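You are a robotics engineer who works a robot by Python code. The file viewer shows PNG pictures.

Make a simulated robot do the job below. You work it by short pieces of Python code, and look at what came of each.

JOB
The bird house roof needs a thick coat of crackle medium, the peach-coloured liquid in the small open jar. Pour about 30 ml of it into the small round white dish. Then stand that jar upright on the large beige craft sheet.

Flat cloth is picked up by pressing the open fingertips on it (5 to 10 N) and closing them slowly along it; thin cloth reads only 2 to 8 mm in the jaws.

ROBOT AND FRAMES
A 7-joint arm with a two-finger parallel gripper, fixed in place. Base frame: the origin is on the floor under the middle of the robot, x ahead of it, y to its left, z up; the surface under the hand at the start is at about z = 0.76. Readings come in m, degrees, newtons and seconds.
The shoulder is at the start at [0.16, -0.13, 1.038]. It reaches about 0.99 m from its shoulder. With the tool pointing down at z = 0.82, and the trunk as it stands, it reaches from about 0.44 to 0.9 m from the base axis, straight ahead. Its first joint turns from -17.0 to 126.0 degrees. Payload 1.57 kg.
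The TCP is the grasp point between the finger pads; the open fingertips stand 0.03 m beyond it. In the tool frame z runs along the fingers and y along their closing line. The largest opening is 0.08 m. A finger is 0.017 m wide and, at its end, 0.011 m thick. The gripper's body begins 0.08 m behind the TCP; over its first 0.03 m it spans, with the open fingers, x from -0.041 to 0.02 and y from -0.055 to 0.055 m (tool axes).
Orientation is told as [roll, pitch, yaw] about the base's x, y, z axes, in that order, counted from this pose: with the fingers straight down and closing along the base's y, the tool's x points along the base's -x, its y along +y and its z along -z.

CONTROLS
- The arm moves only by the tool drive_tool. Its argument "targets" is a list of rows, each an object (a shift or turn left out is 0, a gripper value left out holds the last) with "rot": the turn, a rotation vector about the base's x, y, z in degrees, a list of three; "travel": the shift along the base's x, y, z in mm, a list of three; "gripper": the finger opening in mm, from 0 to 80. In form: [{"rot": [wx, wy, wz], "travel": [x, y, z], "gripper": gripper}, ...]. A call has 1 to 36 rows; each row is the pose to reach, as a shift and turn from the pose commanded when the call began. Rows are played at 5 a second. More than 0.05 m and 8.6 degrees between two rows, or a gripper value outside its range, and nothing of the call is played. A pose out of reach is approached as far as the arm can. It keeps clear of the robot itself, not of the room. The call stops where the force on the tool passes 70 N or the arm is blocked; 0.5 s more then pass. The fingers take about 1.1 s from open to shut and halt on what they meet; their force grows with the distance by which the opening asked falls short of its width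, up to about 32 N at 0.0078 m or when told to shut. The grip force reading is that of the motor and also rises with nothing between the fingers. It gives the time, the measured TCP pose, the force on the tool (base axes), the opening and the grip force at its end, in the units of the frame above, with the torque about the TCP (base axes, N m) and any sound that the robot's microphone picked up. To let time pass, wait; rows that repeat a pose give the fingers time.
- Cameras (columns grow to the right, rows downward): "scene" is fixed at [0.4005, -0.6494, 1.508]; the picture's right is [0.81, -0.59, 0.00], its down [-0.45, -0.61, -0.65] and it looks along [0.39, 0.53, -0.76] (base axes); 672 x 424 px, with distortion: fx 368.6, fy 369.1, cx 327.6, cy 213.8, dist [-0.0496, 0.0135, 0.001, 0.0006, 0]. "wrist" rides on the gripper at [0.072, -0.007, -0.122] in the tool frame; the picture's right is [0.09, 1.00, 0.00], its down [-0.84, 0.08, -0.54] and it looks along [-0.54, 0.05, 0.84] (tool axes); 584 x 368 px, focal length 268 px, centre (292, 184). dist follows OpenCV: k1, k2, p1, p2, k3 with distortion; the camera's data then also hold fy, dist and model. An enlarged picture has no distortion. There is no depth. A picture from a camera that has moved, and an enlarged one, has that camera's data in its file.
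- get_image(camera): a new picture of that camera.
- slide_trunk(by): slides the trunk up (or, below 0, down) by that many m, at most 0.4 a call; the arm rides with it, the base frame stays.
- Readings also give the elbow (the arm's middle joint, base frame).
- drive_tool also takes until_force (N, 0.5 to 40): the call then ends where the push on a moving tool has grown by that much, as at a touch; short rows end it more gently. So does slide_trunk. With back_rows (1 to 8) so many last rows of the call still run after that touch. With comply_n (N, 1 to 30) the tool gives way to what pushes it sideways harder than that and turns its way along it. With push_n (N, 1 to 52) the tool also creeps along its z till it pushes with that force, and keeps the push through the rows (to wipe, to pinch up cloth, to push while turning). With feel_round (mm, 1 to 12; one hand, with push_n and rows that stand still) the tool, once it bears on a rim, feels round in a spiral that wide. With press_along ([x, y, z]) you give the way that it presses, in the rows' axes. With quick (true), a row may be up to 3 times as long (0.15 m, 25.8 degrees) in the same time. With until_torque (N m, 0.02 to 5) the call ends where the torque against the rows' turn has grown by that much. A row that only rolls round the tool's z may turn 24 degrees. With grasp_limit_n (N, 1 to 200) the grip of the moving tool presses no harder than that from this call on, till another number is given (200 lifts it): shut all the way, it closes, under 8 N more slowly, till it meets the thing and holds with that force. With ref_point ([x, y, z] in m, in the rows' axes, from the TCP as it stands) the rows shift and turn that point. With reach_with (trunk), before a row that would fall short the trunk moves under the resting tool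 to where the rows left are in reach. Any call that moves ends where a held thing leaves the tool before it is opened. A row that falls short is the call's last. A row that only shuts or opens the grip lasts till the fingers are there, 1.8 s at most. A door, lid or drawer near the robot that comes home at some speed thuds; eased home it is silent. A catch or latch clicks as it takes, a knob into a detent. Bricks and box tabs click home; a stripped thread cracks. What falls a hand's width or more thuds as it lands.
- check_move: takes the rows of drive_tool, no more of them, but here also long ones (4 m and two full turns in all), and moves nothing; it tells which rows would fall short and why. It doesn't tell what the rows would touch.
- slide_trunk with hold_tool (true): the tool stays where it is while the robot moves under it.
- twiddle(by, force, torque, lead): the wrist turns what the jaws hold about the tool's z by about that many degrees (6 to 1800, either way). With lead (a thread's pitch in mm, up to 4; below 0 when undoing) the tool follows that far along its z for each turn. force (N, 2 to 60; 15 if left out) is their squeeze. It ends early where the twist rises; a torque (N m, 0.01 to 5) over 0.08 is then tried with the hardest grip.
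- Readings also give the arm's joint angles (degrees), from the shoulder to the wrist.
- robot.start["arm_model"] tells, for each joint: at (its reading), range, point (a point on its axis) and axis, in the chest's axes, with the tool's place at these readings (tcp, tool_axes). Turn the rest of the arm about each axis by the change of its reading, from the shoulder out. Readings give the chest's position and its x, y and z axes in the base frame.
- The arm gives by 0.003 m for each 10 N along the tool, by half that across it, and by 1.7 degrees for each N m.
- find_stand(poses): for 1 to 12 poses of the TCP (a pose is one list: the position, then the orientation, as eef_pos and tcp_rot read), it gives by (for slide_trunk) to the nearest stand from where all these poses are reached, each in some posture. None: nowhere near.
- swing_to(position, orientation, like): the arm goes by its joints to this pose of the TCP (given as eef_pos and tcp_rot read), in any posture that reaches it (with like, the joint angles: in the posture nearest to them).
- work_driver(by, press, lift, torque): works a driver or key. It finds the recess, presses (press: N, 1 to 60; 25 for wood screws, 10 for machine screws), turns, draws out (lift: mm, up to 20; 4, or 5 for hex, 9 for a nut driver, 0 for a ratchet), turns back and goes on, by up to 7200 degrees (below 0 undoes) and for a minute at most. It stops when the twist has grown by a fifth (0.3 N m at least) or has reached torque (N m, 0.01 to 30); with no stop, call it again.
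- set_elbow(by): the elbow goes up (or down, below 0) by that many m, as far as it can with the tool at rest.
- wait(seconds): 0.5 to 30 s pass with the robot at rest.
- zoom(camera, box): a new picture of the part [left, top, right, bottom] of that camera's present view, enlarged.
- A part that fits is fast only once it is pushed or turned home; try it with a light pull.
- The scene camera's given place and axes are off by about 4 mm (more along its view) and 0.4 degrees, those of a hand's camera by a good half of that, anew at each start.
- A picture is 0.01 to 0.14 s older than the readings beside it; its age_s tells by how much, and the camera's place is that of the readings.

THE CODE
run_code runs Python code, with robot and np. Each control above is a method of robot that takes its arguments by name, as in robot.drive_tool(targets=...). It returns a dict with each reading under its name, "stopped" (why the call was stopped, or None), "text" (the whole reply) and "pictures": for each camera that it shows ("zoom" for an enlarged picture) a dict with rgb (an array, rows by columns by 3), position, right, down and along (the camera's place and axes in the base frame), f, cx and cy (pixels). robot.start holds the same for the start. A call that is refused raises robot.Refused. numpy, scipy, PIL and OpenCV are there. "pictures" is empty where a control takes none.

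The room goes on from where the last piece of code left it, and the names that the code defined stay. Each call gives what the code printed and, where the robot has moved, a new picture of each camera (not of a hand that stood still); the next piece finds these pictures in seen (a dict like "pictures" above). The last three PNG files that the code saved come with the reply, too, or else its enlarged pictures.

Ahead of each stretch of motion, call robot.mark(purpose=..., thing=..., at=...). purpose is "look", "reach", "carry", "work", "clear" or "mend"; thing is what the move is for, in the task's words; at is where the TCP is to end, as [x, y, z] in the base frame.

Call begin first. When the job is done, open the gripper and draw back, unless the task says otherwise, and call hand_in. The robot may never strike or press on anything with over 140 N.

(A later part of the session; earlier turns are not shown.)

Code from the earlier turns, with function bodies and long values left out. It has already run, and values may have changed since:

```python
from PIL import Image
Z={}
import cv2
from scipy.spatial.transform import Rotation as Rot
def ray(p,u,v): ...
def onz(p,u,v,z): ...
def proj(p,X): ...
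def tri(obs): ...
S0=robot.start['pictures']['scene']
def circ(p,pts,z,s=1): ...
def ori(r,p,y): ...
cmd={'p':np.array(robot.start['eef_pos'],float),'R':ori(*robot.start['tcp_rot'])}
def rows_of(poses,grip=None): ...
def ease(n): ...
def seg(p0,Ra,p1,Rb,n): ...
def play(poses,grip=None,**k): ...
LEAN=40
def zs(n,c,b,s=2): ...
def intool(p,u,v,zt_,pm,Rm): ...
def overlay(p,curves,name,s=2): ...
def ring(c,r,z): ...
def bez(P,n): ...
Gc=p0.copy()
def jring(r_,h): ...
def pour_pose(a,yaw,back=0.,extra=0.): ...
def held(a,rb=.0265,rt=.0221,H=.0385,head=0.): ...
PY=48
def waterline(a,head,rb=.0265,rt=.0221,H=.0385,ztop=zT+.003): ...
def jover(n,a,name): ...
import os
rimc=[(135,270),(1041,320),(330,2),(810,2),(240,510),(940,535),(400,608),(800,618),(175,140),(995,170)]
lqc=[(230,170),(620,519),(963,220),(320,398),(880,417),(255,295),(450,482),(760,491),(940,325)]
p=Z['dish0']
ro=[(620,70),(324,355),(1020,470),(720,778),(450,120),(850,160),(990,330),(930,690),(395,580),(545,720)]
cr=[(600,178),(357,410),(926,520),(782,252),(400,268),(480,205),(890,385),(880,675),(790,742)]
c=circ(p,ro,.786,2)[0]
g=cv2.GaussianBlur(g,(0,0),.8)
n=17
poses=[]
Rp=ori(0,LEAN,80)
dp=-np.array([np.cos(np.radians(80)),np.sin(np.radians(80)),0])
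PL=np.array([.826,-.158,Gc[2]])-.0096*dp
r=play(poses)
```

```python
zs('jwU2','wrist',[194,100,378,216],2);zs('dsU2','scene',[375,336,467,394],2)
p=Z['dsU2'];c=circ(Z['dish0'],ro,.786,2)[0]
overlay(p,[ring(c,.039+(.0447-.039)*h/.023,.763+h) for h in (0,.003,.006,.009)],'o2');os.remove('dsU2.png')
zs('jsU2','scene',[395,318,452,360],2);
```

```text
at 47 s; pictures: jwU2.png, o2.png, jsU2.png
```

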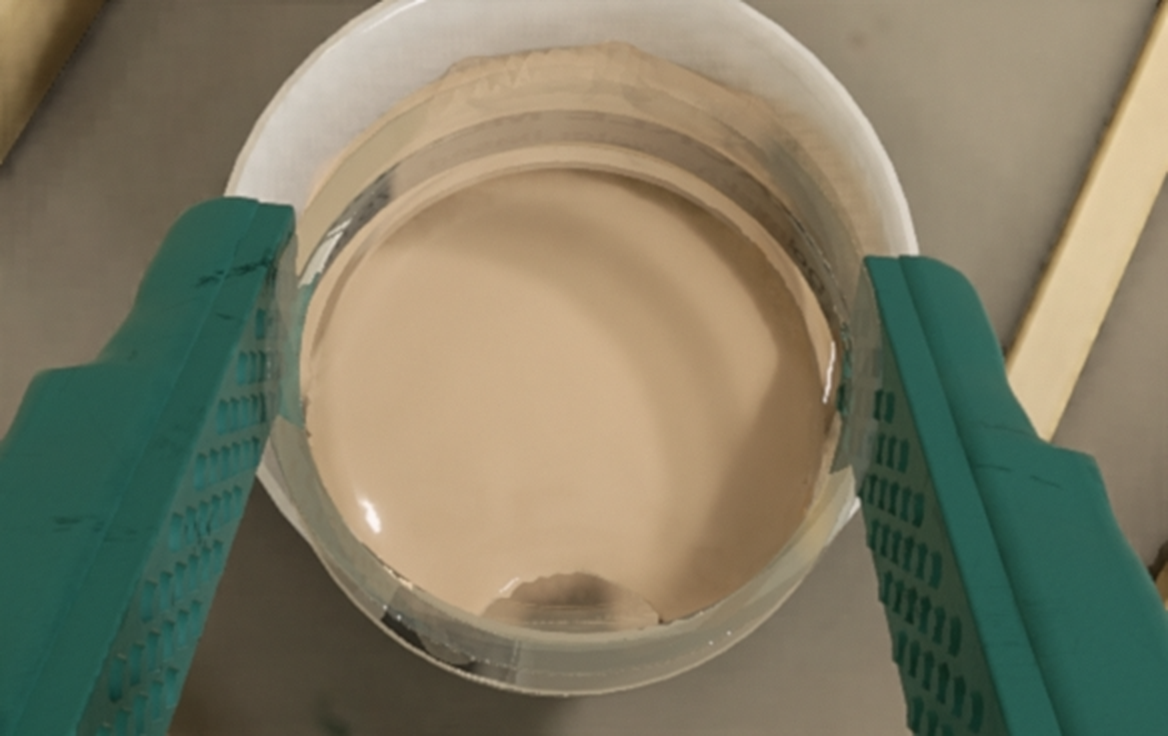

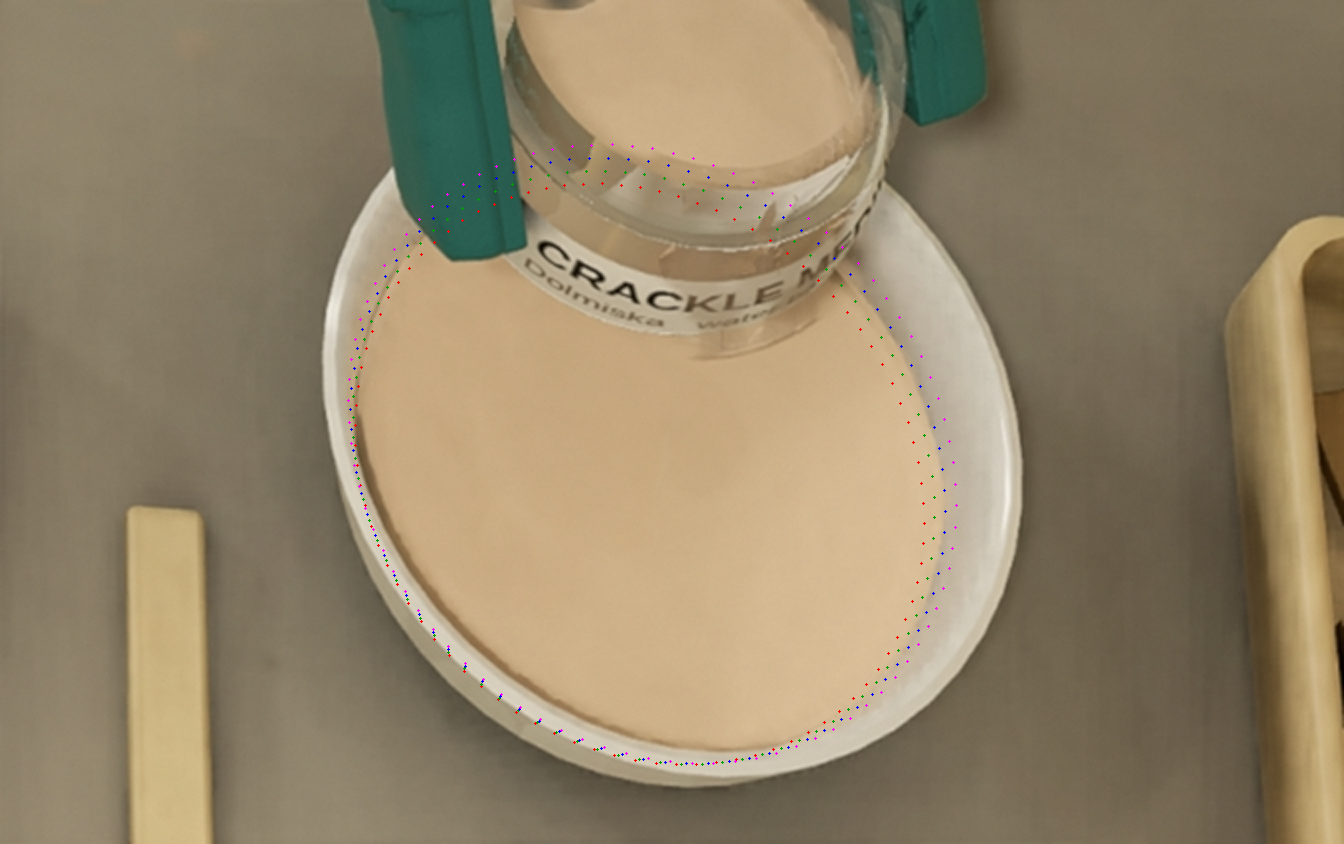

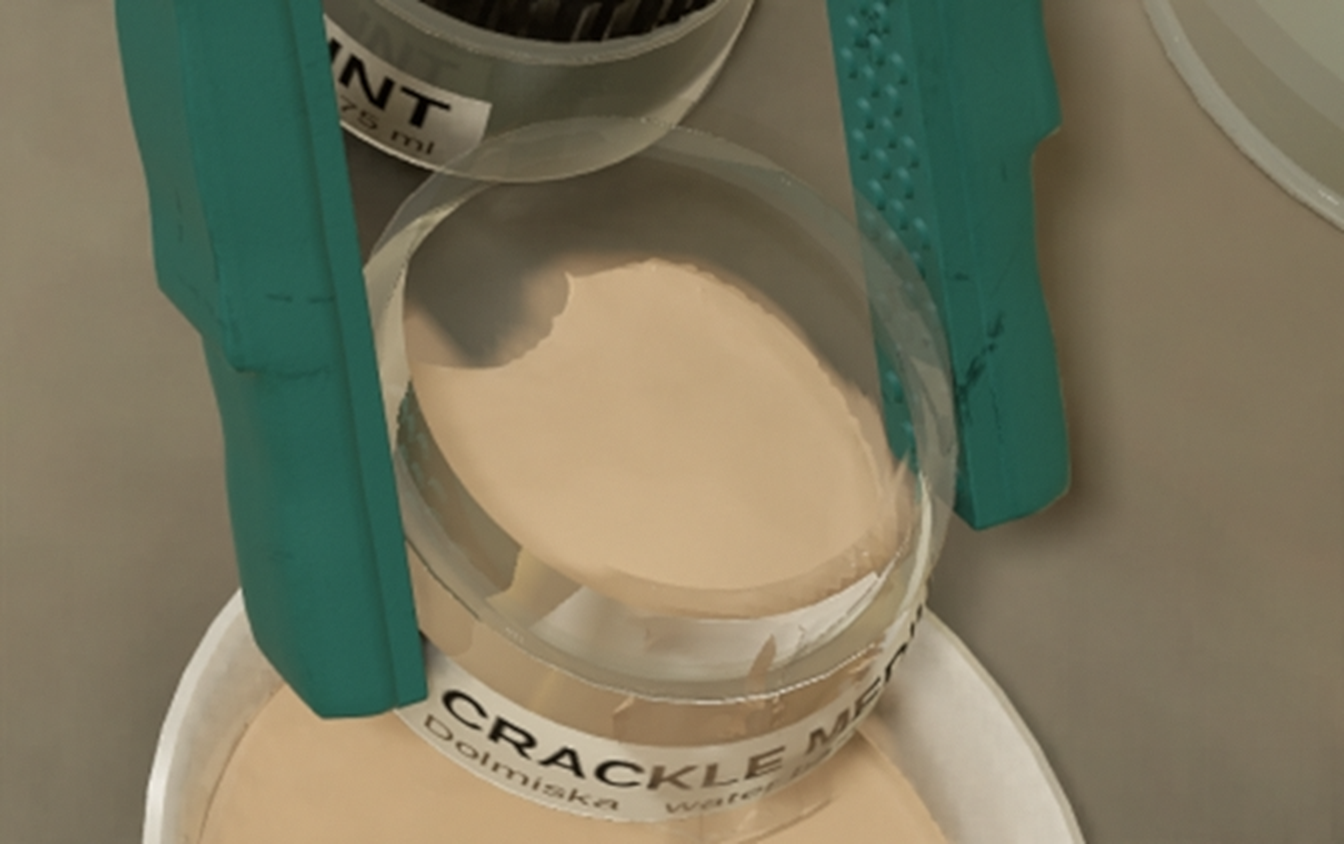

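```python
p0=cmd['p'].copy();PA=PL+[0,0,.011]
path=bez([p0,p0+[0,.01,.06],p0+[.03,.1,.05],PA+[-.015,-.05,.10],PA+[0,0,.10],PA],21)
w=(Rp*cmd['R'].inv()).as_rotvec();Ra=cmd['R']
poses=[(p,Rot.from_rotvec(w*s)*Ra) for p,s in zip(path,ease(21))]
print(path)
robot.mark(purpose='carry',thing='small open jar, to stand on the large beige craft sheet',at=PL.tolist())
r=play(poses)
zs('plw','wrist',[150,70,420,240],2);
u,v=proj(S0,PL)[0];zs('pls','scene',[u-55,v-30,u+55,v+40],2);zs('dsF','scene',[375,336,467,394],2);
```

```text
[[ 0.697  -0.5309  0.8638]
 [ 0.6974 -0.5285  0.8713]
 [ 0.6992 -0.5213  0.8819]
 [ 0.7035 -0.5072  0.8916]
 [ 0.71   -0.4872  0.8986]
 [ 0.7181 -0.4629  0.903 ]
 [ 0.7276 -0.4352  0.9056]
 [ 0.7381 -0.405   0.9069]
 [ 0.7494 -0.3729  0.907 ]
 [ 0.761  -0.3398  0.9061]
 [ 0.7728 -0.3063  0.9041]
 [ 0.7845 -0.2733  0.901 ]
 [ 0.7957 -0.2416  0.8963]
 [ 0.806  -0.212   0.8895]
 [ 0.815  -0.186   0.8794]
 [ 0.8219 -0.1659  0.8645]
 [ 0.8258 -0.1545  0.8461]
 [ 0.8272 -0.1501  0.829 ]
 [ 0.8276 -0.1488  0.8161]
 [ 0.8277 -0.1486  0.8081]
 [ 0.8277 -0.1485  0.8055]]
time: 51.2
eef_pos: [0.8288, -0.1512, 0.8054]
tcp_rot: [0.3, 40.0, 80.1]
contact_force: [0.0, 0.0, -0.4]
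wrist_torque: [-0.01, 0.0, -0.02]
opening: 0.0543
grasp_force: 17.6
joint angles: [-6.7, 68.3, 7.4, 56.8, -45.3, 77.5, -50.3]
elbow: [0.5446, -0.0801, 1.1509]
joints allow a turn about the tool's z of: [230.0, -130.0]
trunk travel left (down, up): [-0.613, 0.177]
chest position: [0.1611, 0.0001, 1.0369]
chest axes: [[1.0, 0.0, -0.0007], [0.0, 1.0, -0.0003], [0.0007, 0.0003, 1.0]]
at 51 s; pictures: scene, wrist, plw.png, pls.png, dsF.png
```

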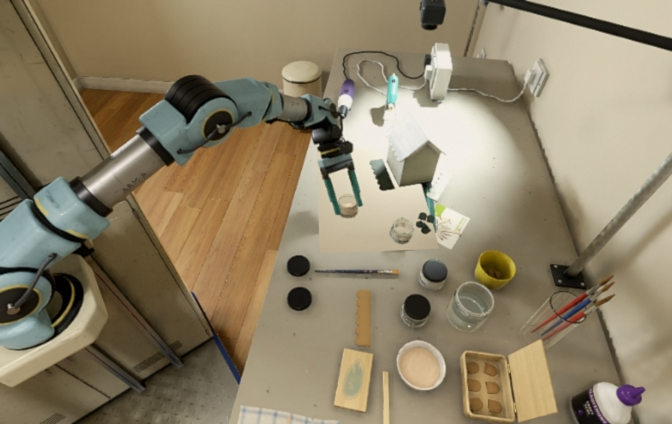

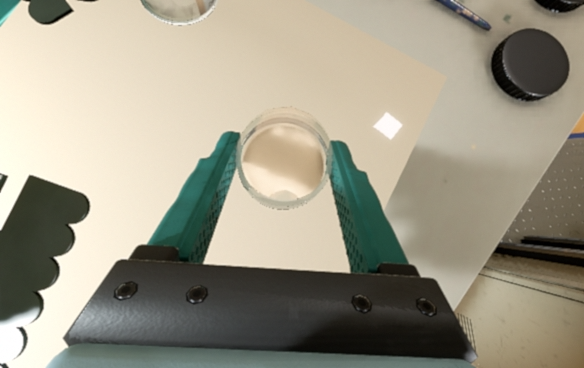

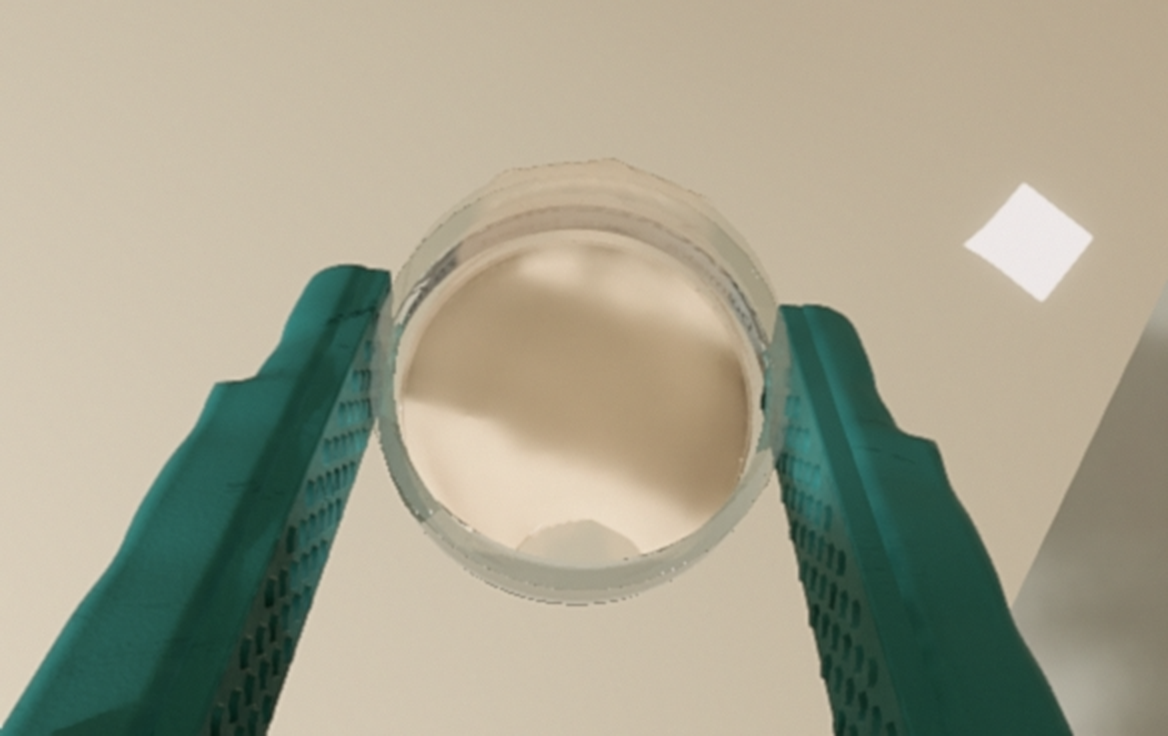

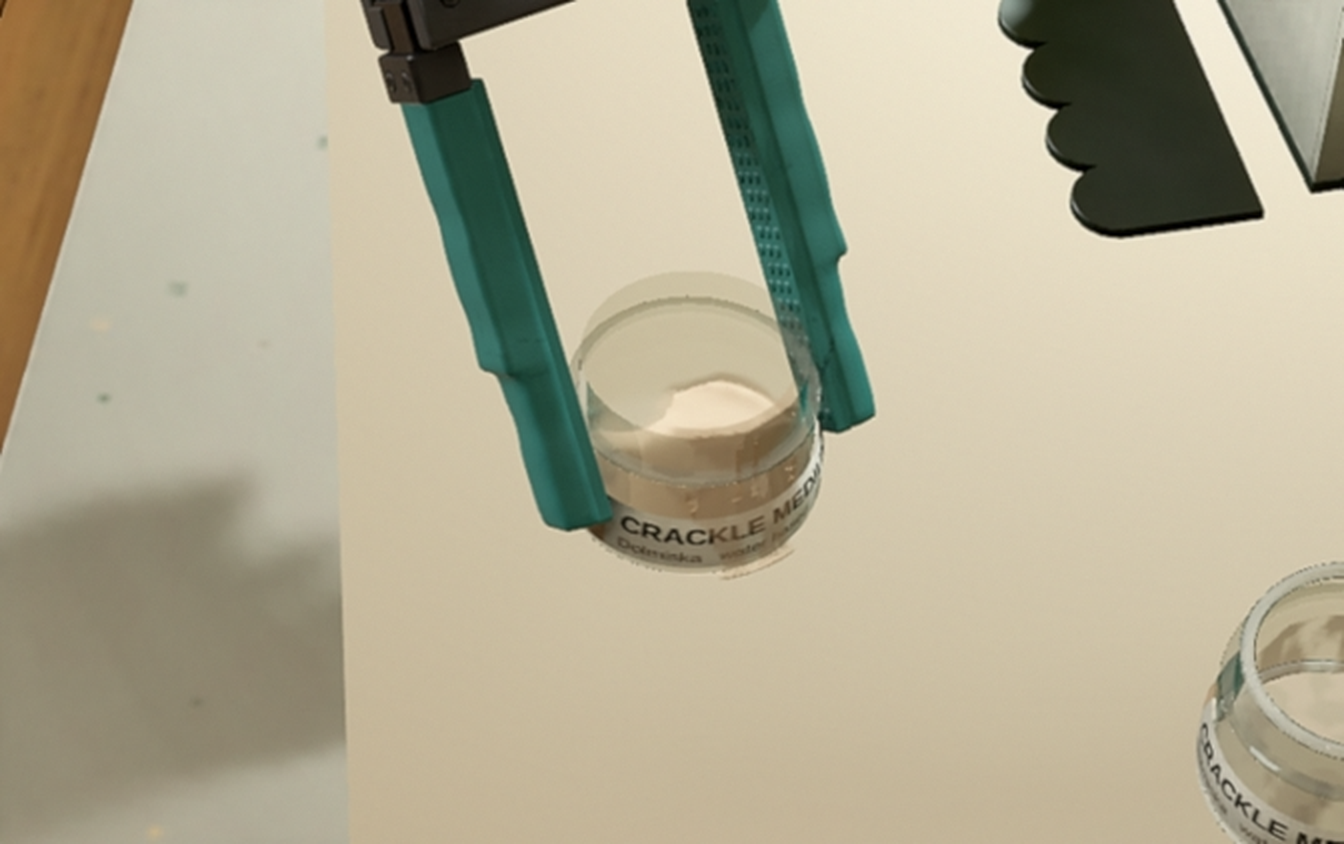

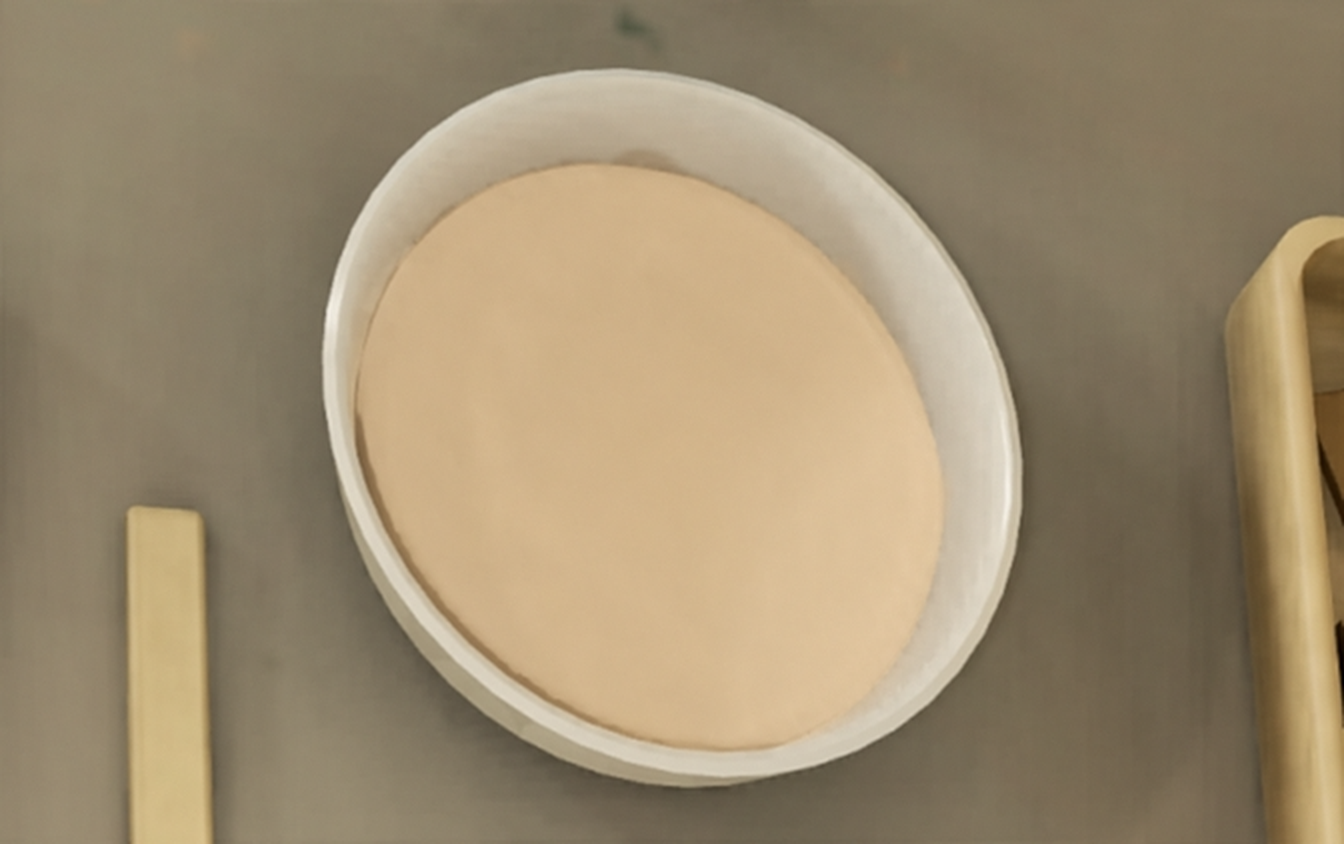

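```python
p0=cmd['p'].copy()
r=play([(p0-[0,0,.0015*i],Rp) for i in range(1,10)],until_force=2.5)
print(r['stopped'])
```

```text
time: 53.2
eef_pos: [0.8293, -0.15, 0.7994]
tcp_rot: [0.2, 40.0, 80.1]
contact_force: [0.1, 0.0, -0.2]
wrist_torque: [0.02, 0.05, 0.01]
opening: 0.0543
grasp_force: 17.6
joint angles: [-6.8, 69.0, 7.3, 56.3, -45.3, 77.2, -50.2]
elbow: [0.5485, -0.0791, 1.1434]
joints allow a turn about the tool's z of: [230.0, -130.0]
trunk travel left (down, up): [-0.612, 0.178]
chest position: [0.161, 0.0001, 1.0369]
chest axes: [[1.0, 0.0, -0.0007], [0.0, 1.0, -0.0003], [0.0007, 0.0003, 1.0]]
stopped in row 8: the force on the tool changed by as much as was asked; the commanded pose now lies on the row's line, as far along as the tool got
stopped in row 8: the force on the tool changed by as much as was asked; the commanded pose now lies on the row's line, as far along as the tool got
at 53 s; pictures: scene, wrist
```

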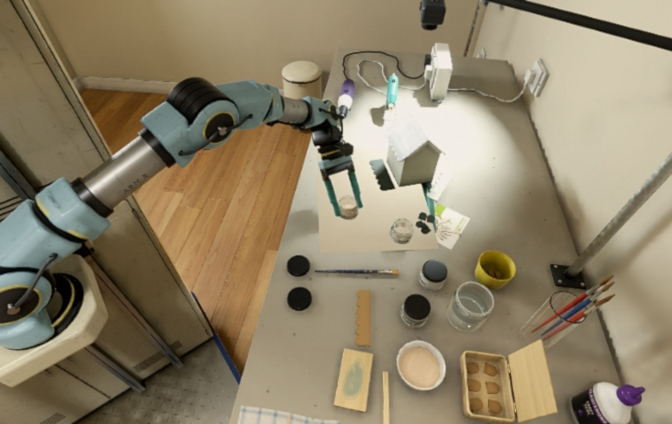

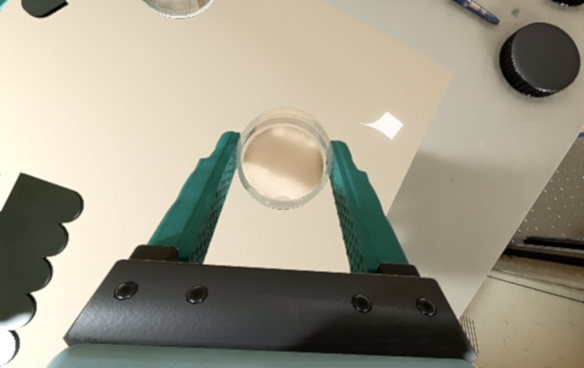

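```python
p0=cmd['p'].copy();Rc=cmd['R'];PE=p0+[-.04,.05,.13]
robot.mark(purpose='clear',thing='small open jar on the large beige craft sheet',at=PE.tolist())
r=play([(p0,Rc)],80)
if r['opening']>.075:
    path=bez([p0,p0+[.004,.025,.05],p0+[.005,.04,.10],PE],9)
    r=play([(p,Rc) for p in path],80)
zs('fin1','scene',[305,165,425,255],2);zs('fin2','scene',[220,130,560,424],2)
zs('dsG','scene',[375,336,467,394],2)
overlay(Z['dsG'],[ring(c,.039+(.0447-.039)*h/.023,.763+h) for h in (0,.003,.006,.009)],'o2');os.remove('dsG.png')
```

```text
time: 54.6
eef_pos: [0.8292, -0.1497, 0.7995]
tcp_rot: [0.2, 40.3, 80.1]
contact_force: [0.2, 0.4, -0.5]
mean force: [0.17, -0.12, 0.29]
wrist_torque: [0.0, -0.01, 0.0]
opening: 0.0798
grasp_force: 0.1
joint angles: [-6.8, 69.1, 7.3, 56.3, -45.3, 77.3, -50.2]
elbow: [0.5485, -0.0791, 1.1434]
joints allow a turn about the tool's z of: [230.0, -130.0]
trunk travel left (down, up): [-0.612, 0.178]
chest position: [0.1611, 0.0001, 1.0369]
chest axes: [[1.0, 0.0, -0.0007], [0.0, 1.0, -0.0003], [0.0007, 0.0003, 1.0]]
time: 57.0
eef_pos: [0.7867, -0.0988, 0.9286]
tcp_rot: [0.1, 40.0, 80.1]
contact_force: [0.1, 0.4, -0.2]
wrist_torque: [0.01, -0.01, 0.02]
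opening: 0.0798
grasp_force: 0.1
joint angles: [-5.9, 54.3, 17.5, 66.9, -48.4, 87.0, -46.4]
elbow: [0.5076, -0.0821, 1.2414]
joints allow a turn about the tool's z of: [220.0, -130.0]
trunk travel left (down, up): [-0.612, 0.178]
chest position: [0.1616, 0.0004, 1.0374]
chest axes: [[1.0, 0.0, -0.0006], [0.0, 1.0, -0.0003], [0.0006, 0.0003, 1.0]]
at 57 s; pictures: scene, wrist, fin1.png, fin2.png, o2.png
```

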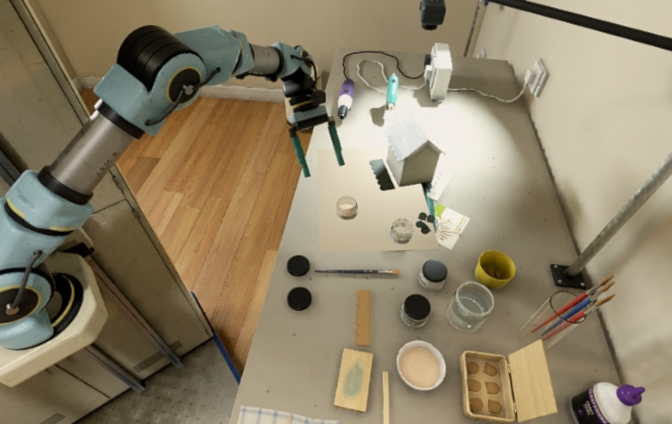

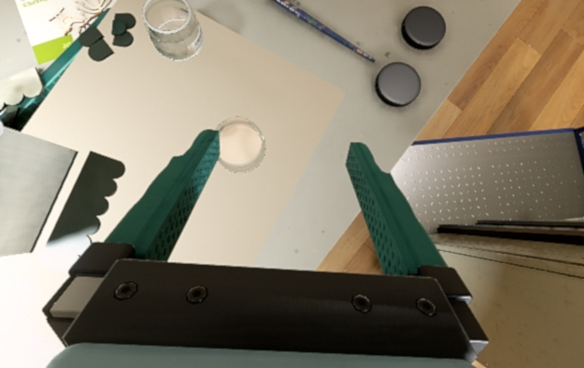

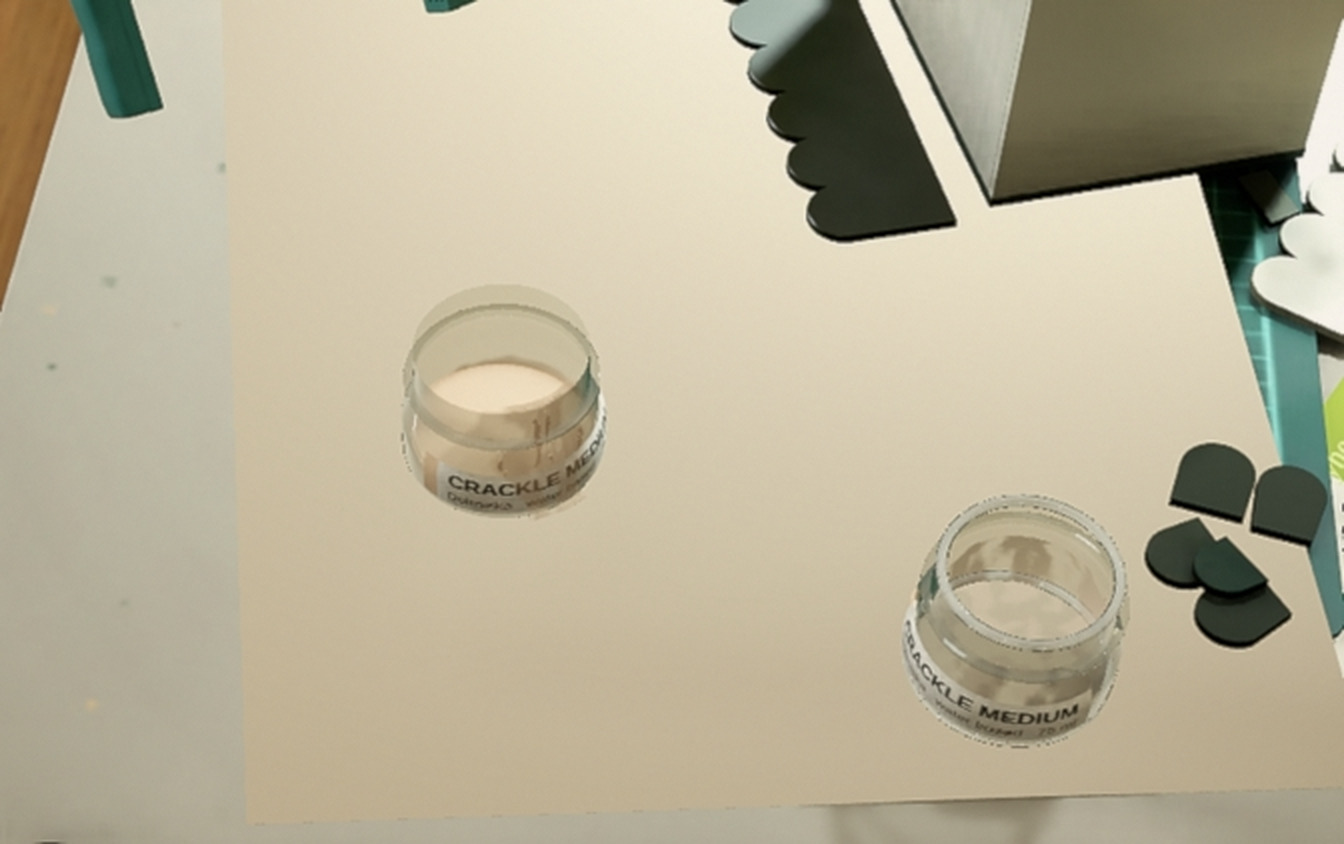

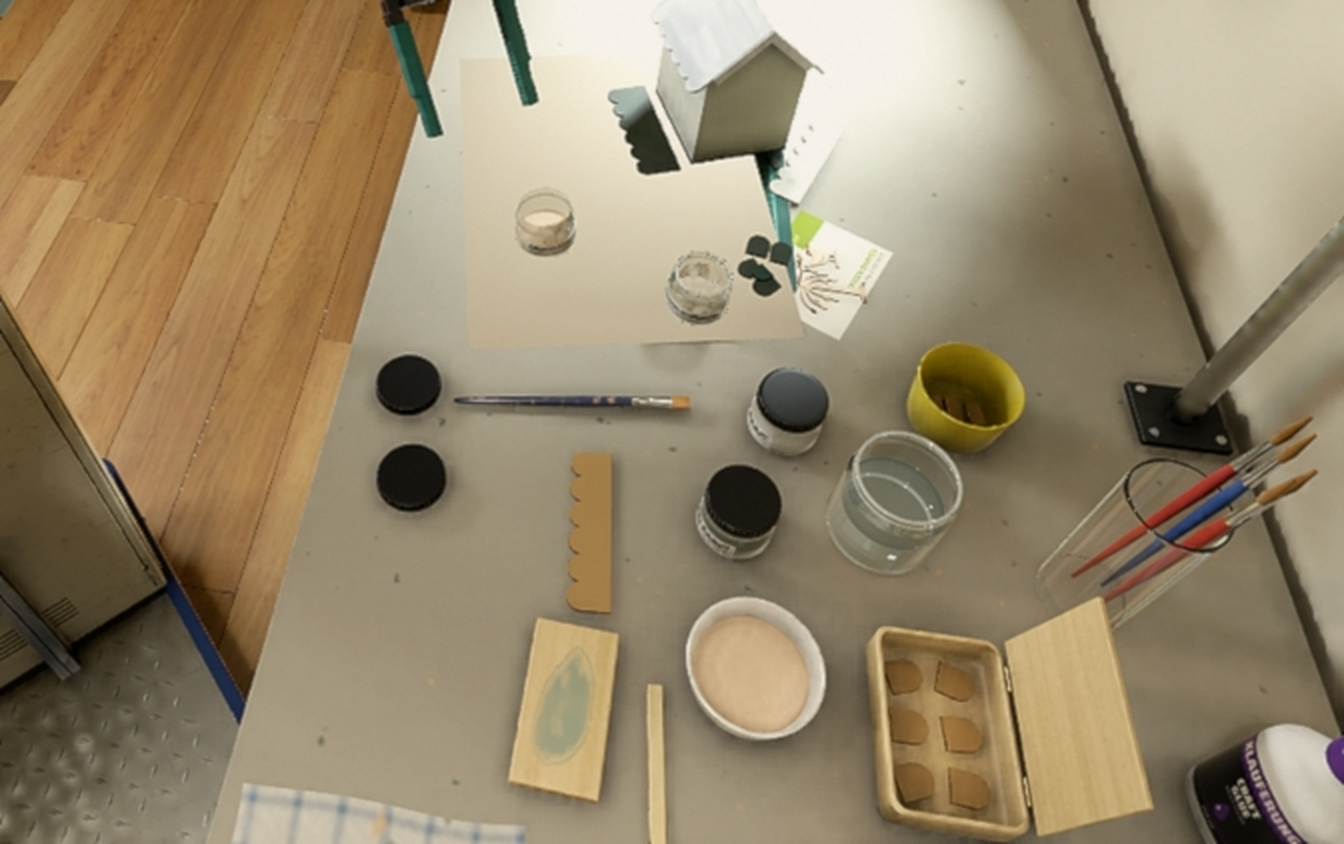

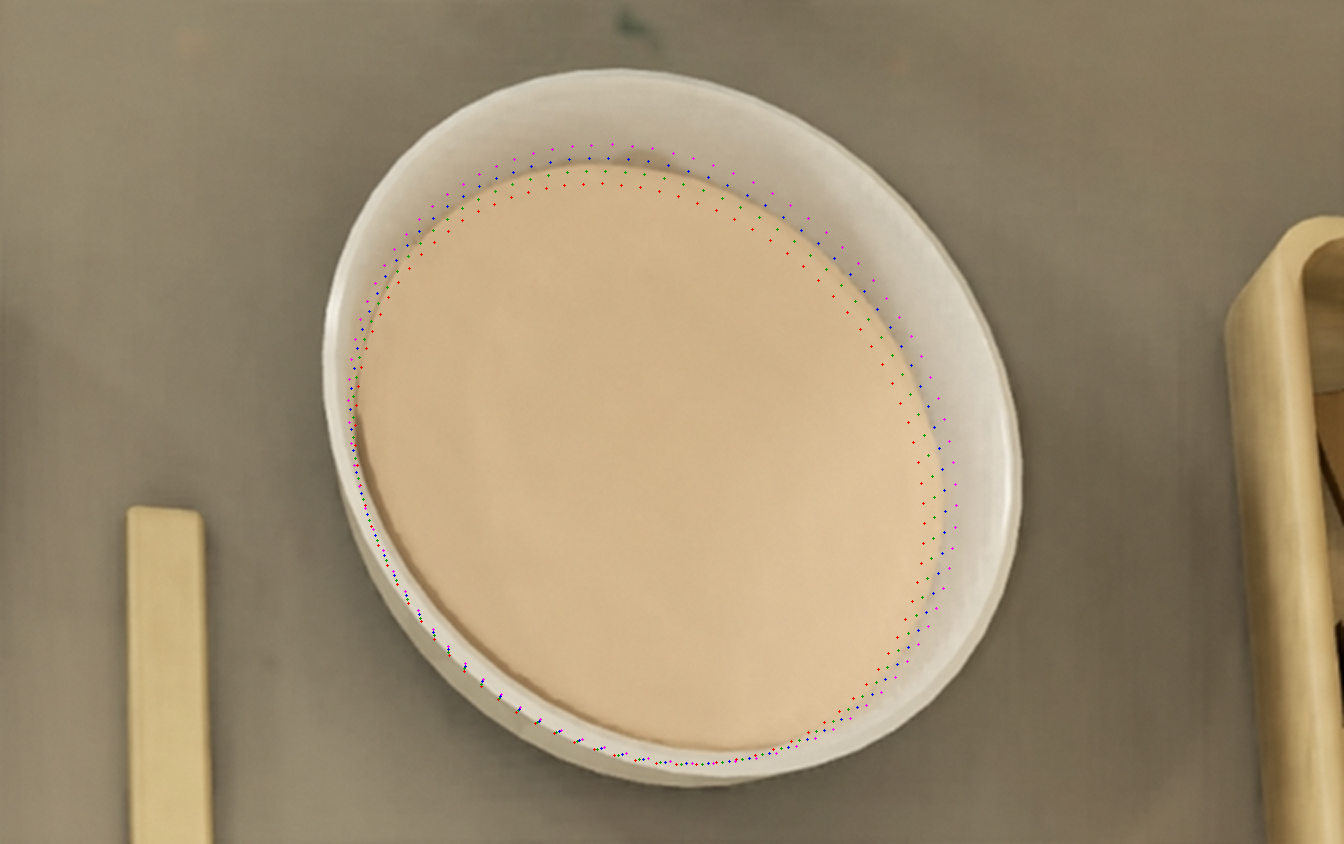

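Request:
hand_in()

```text
Handed in.
```

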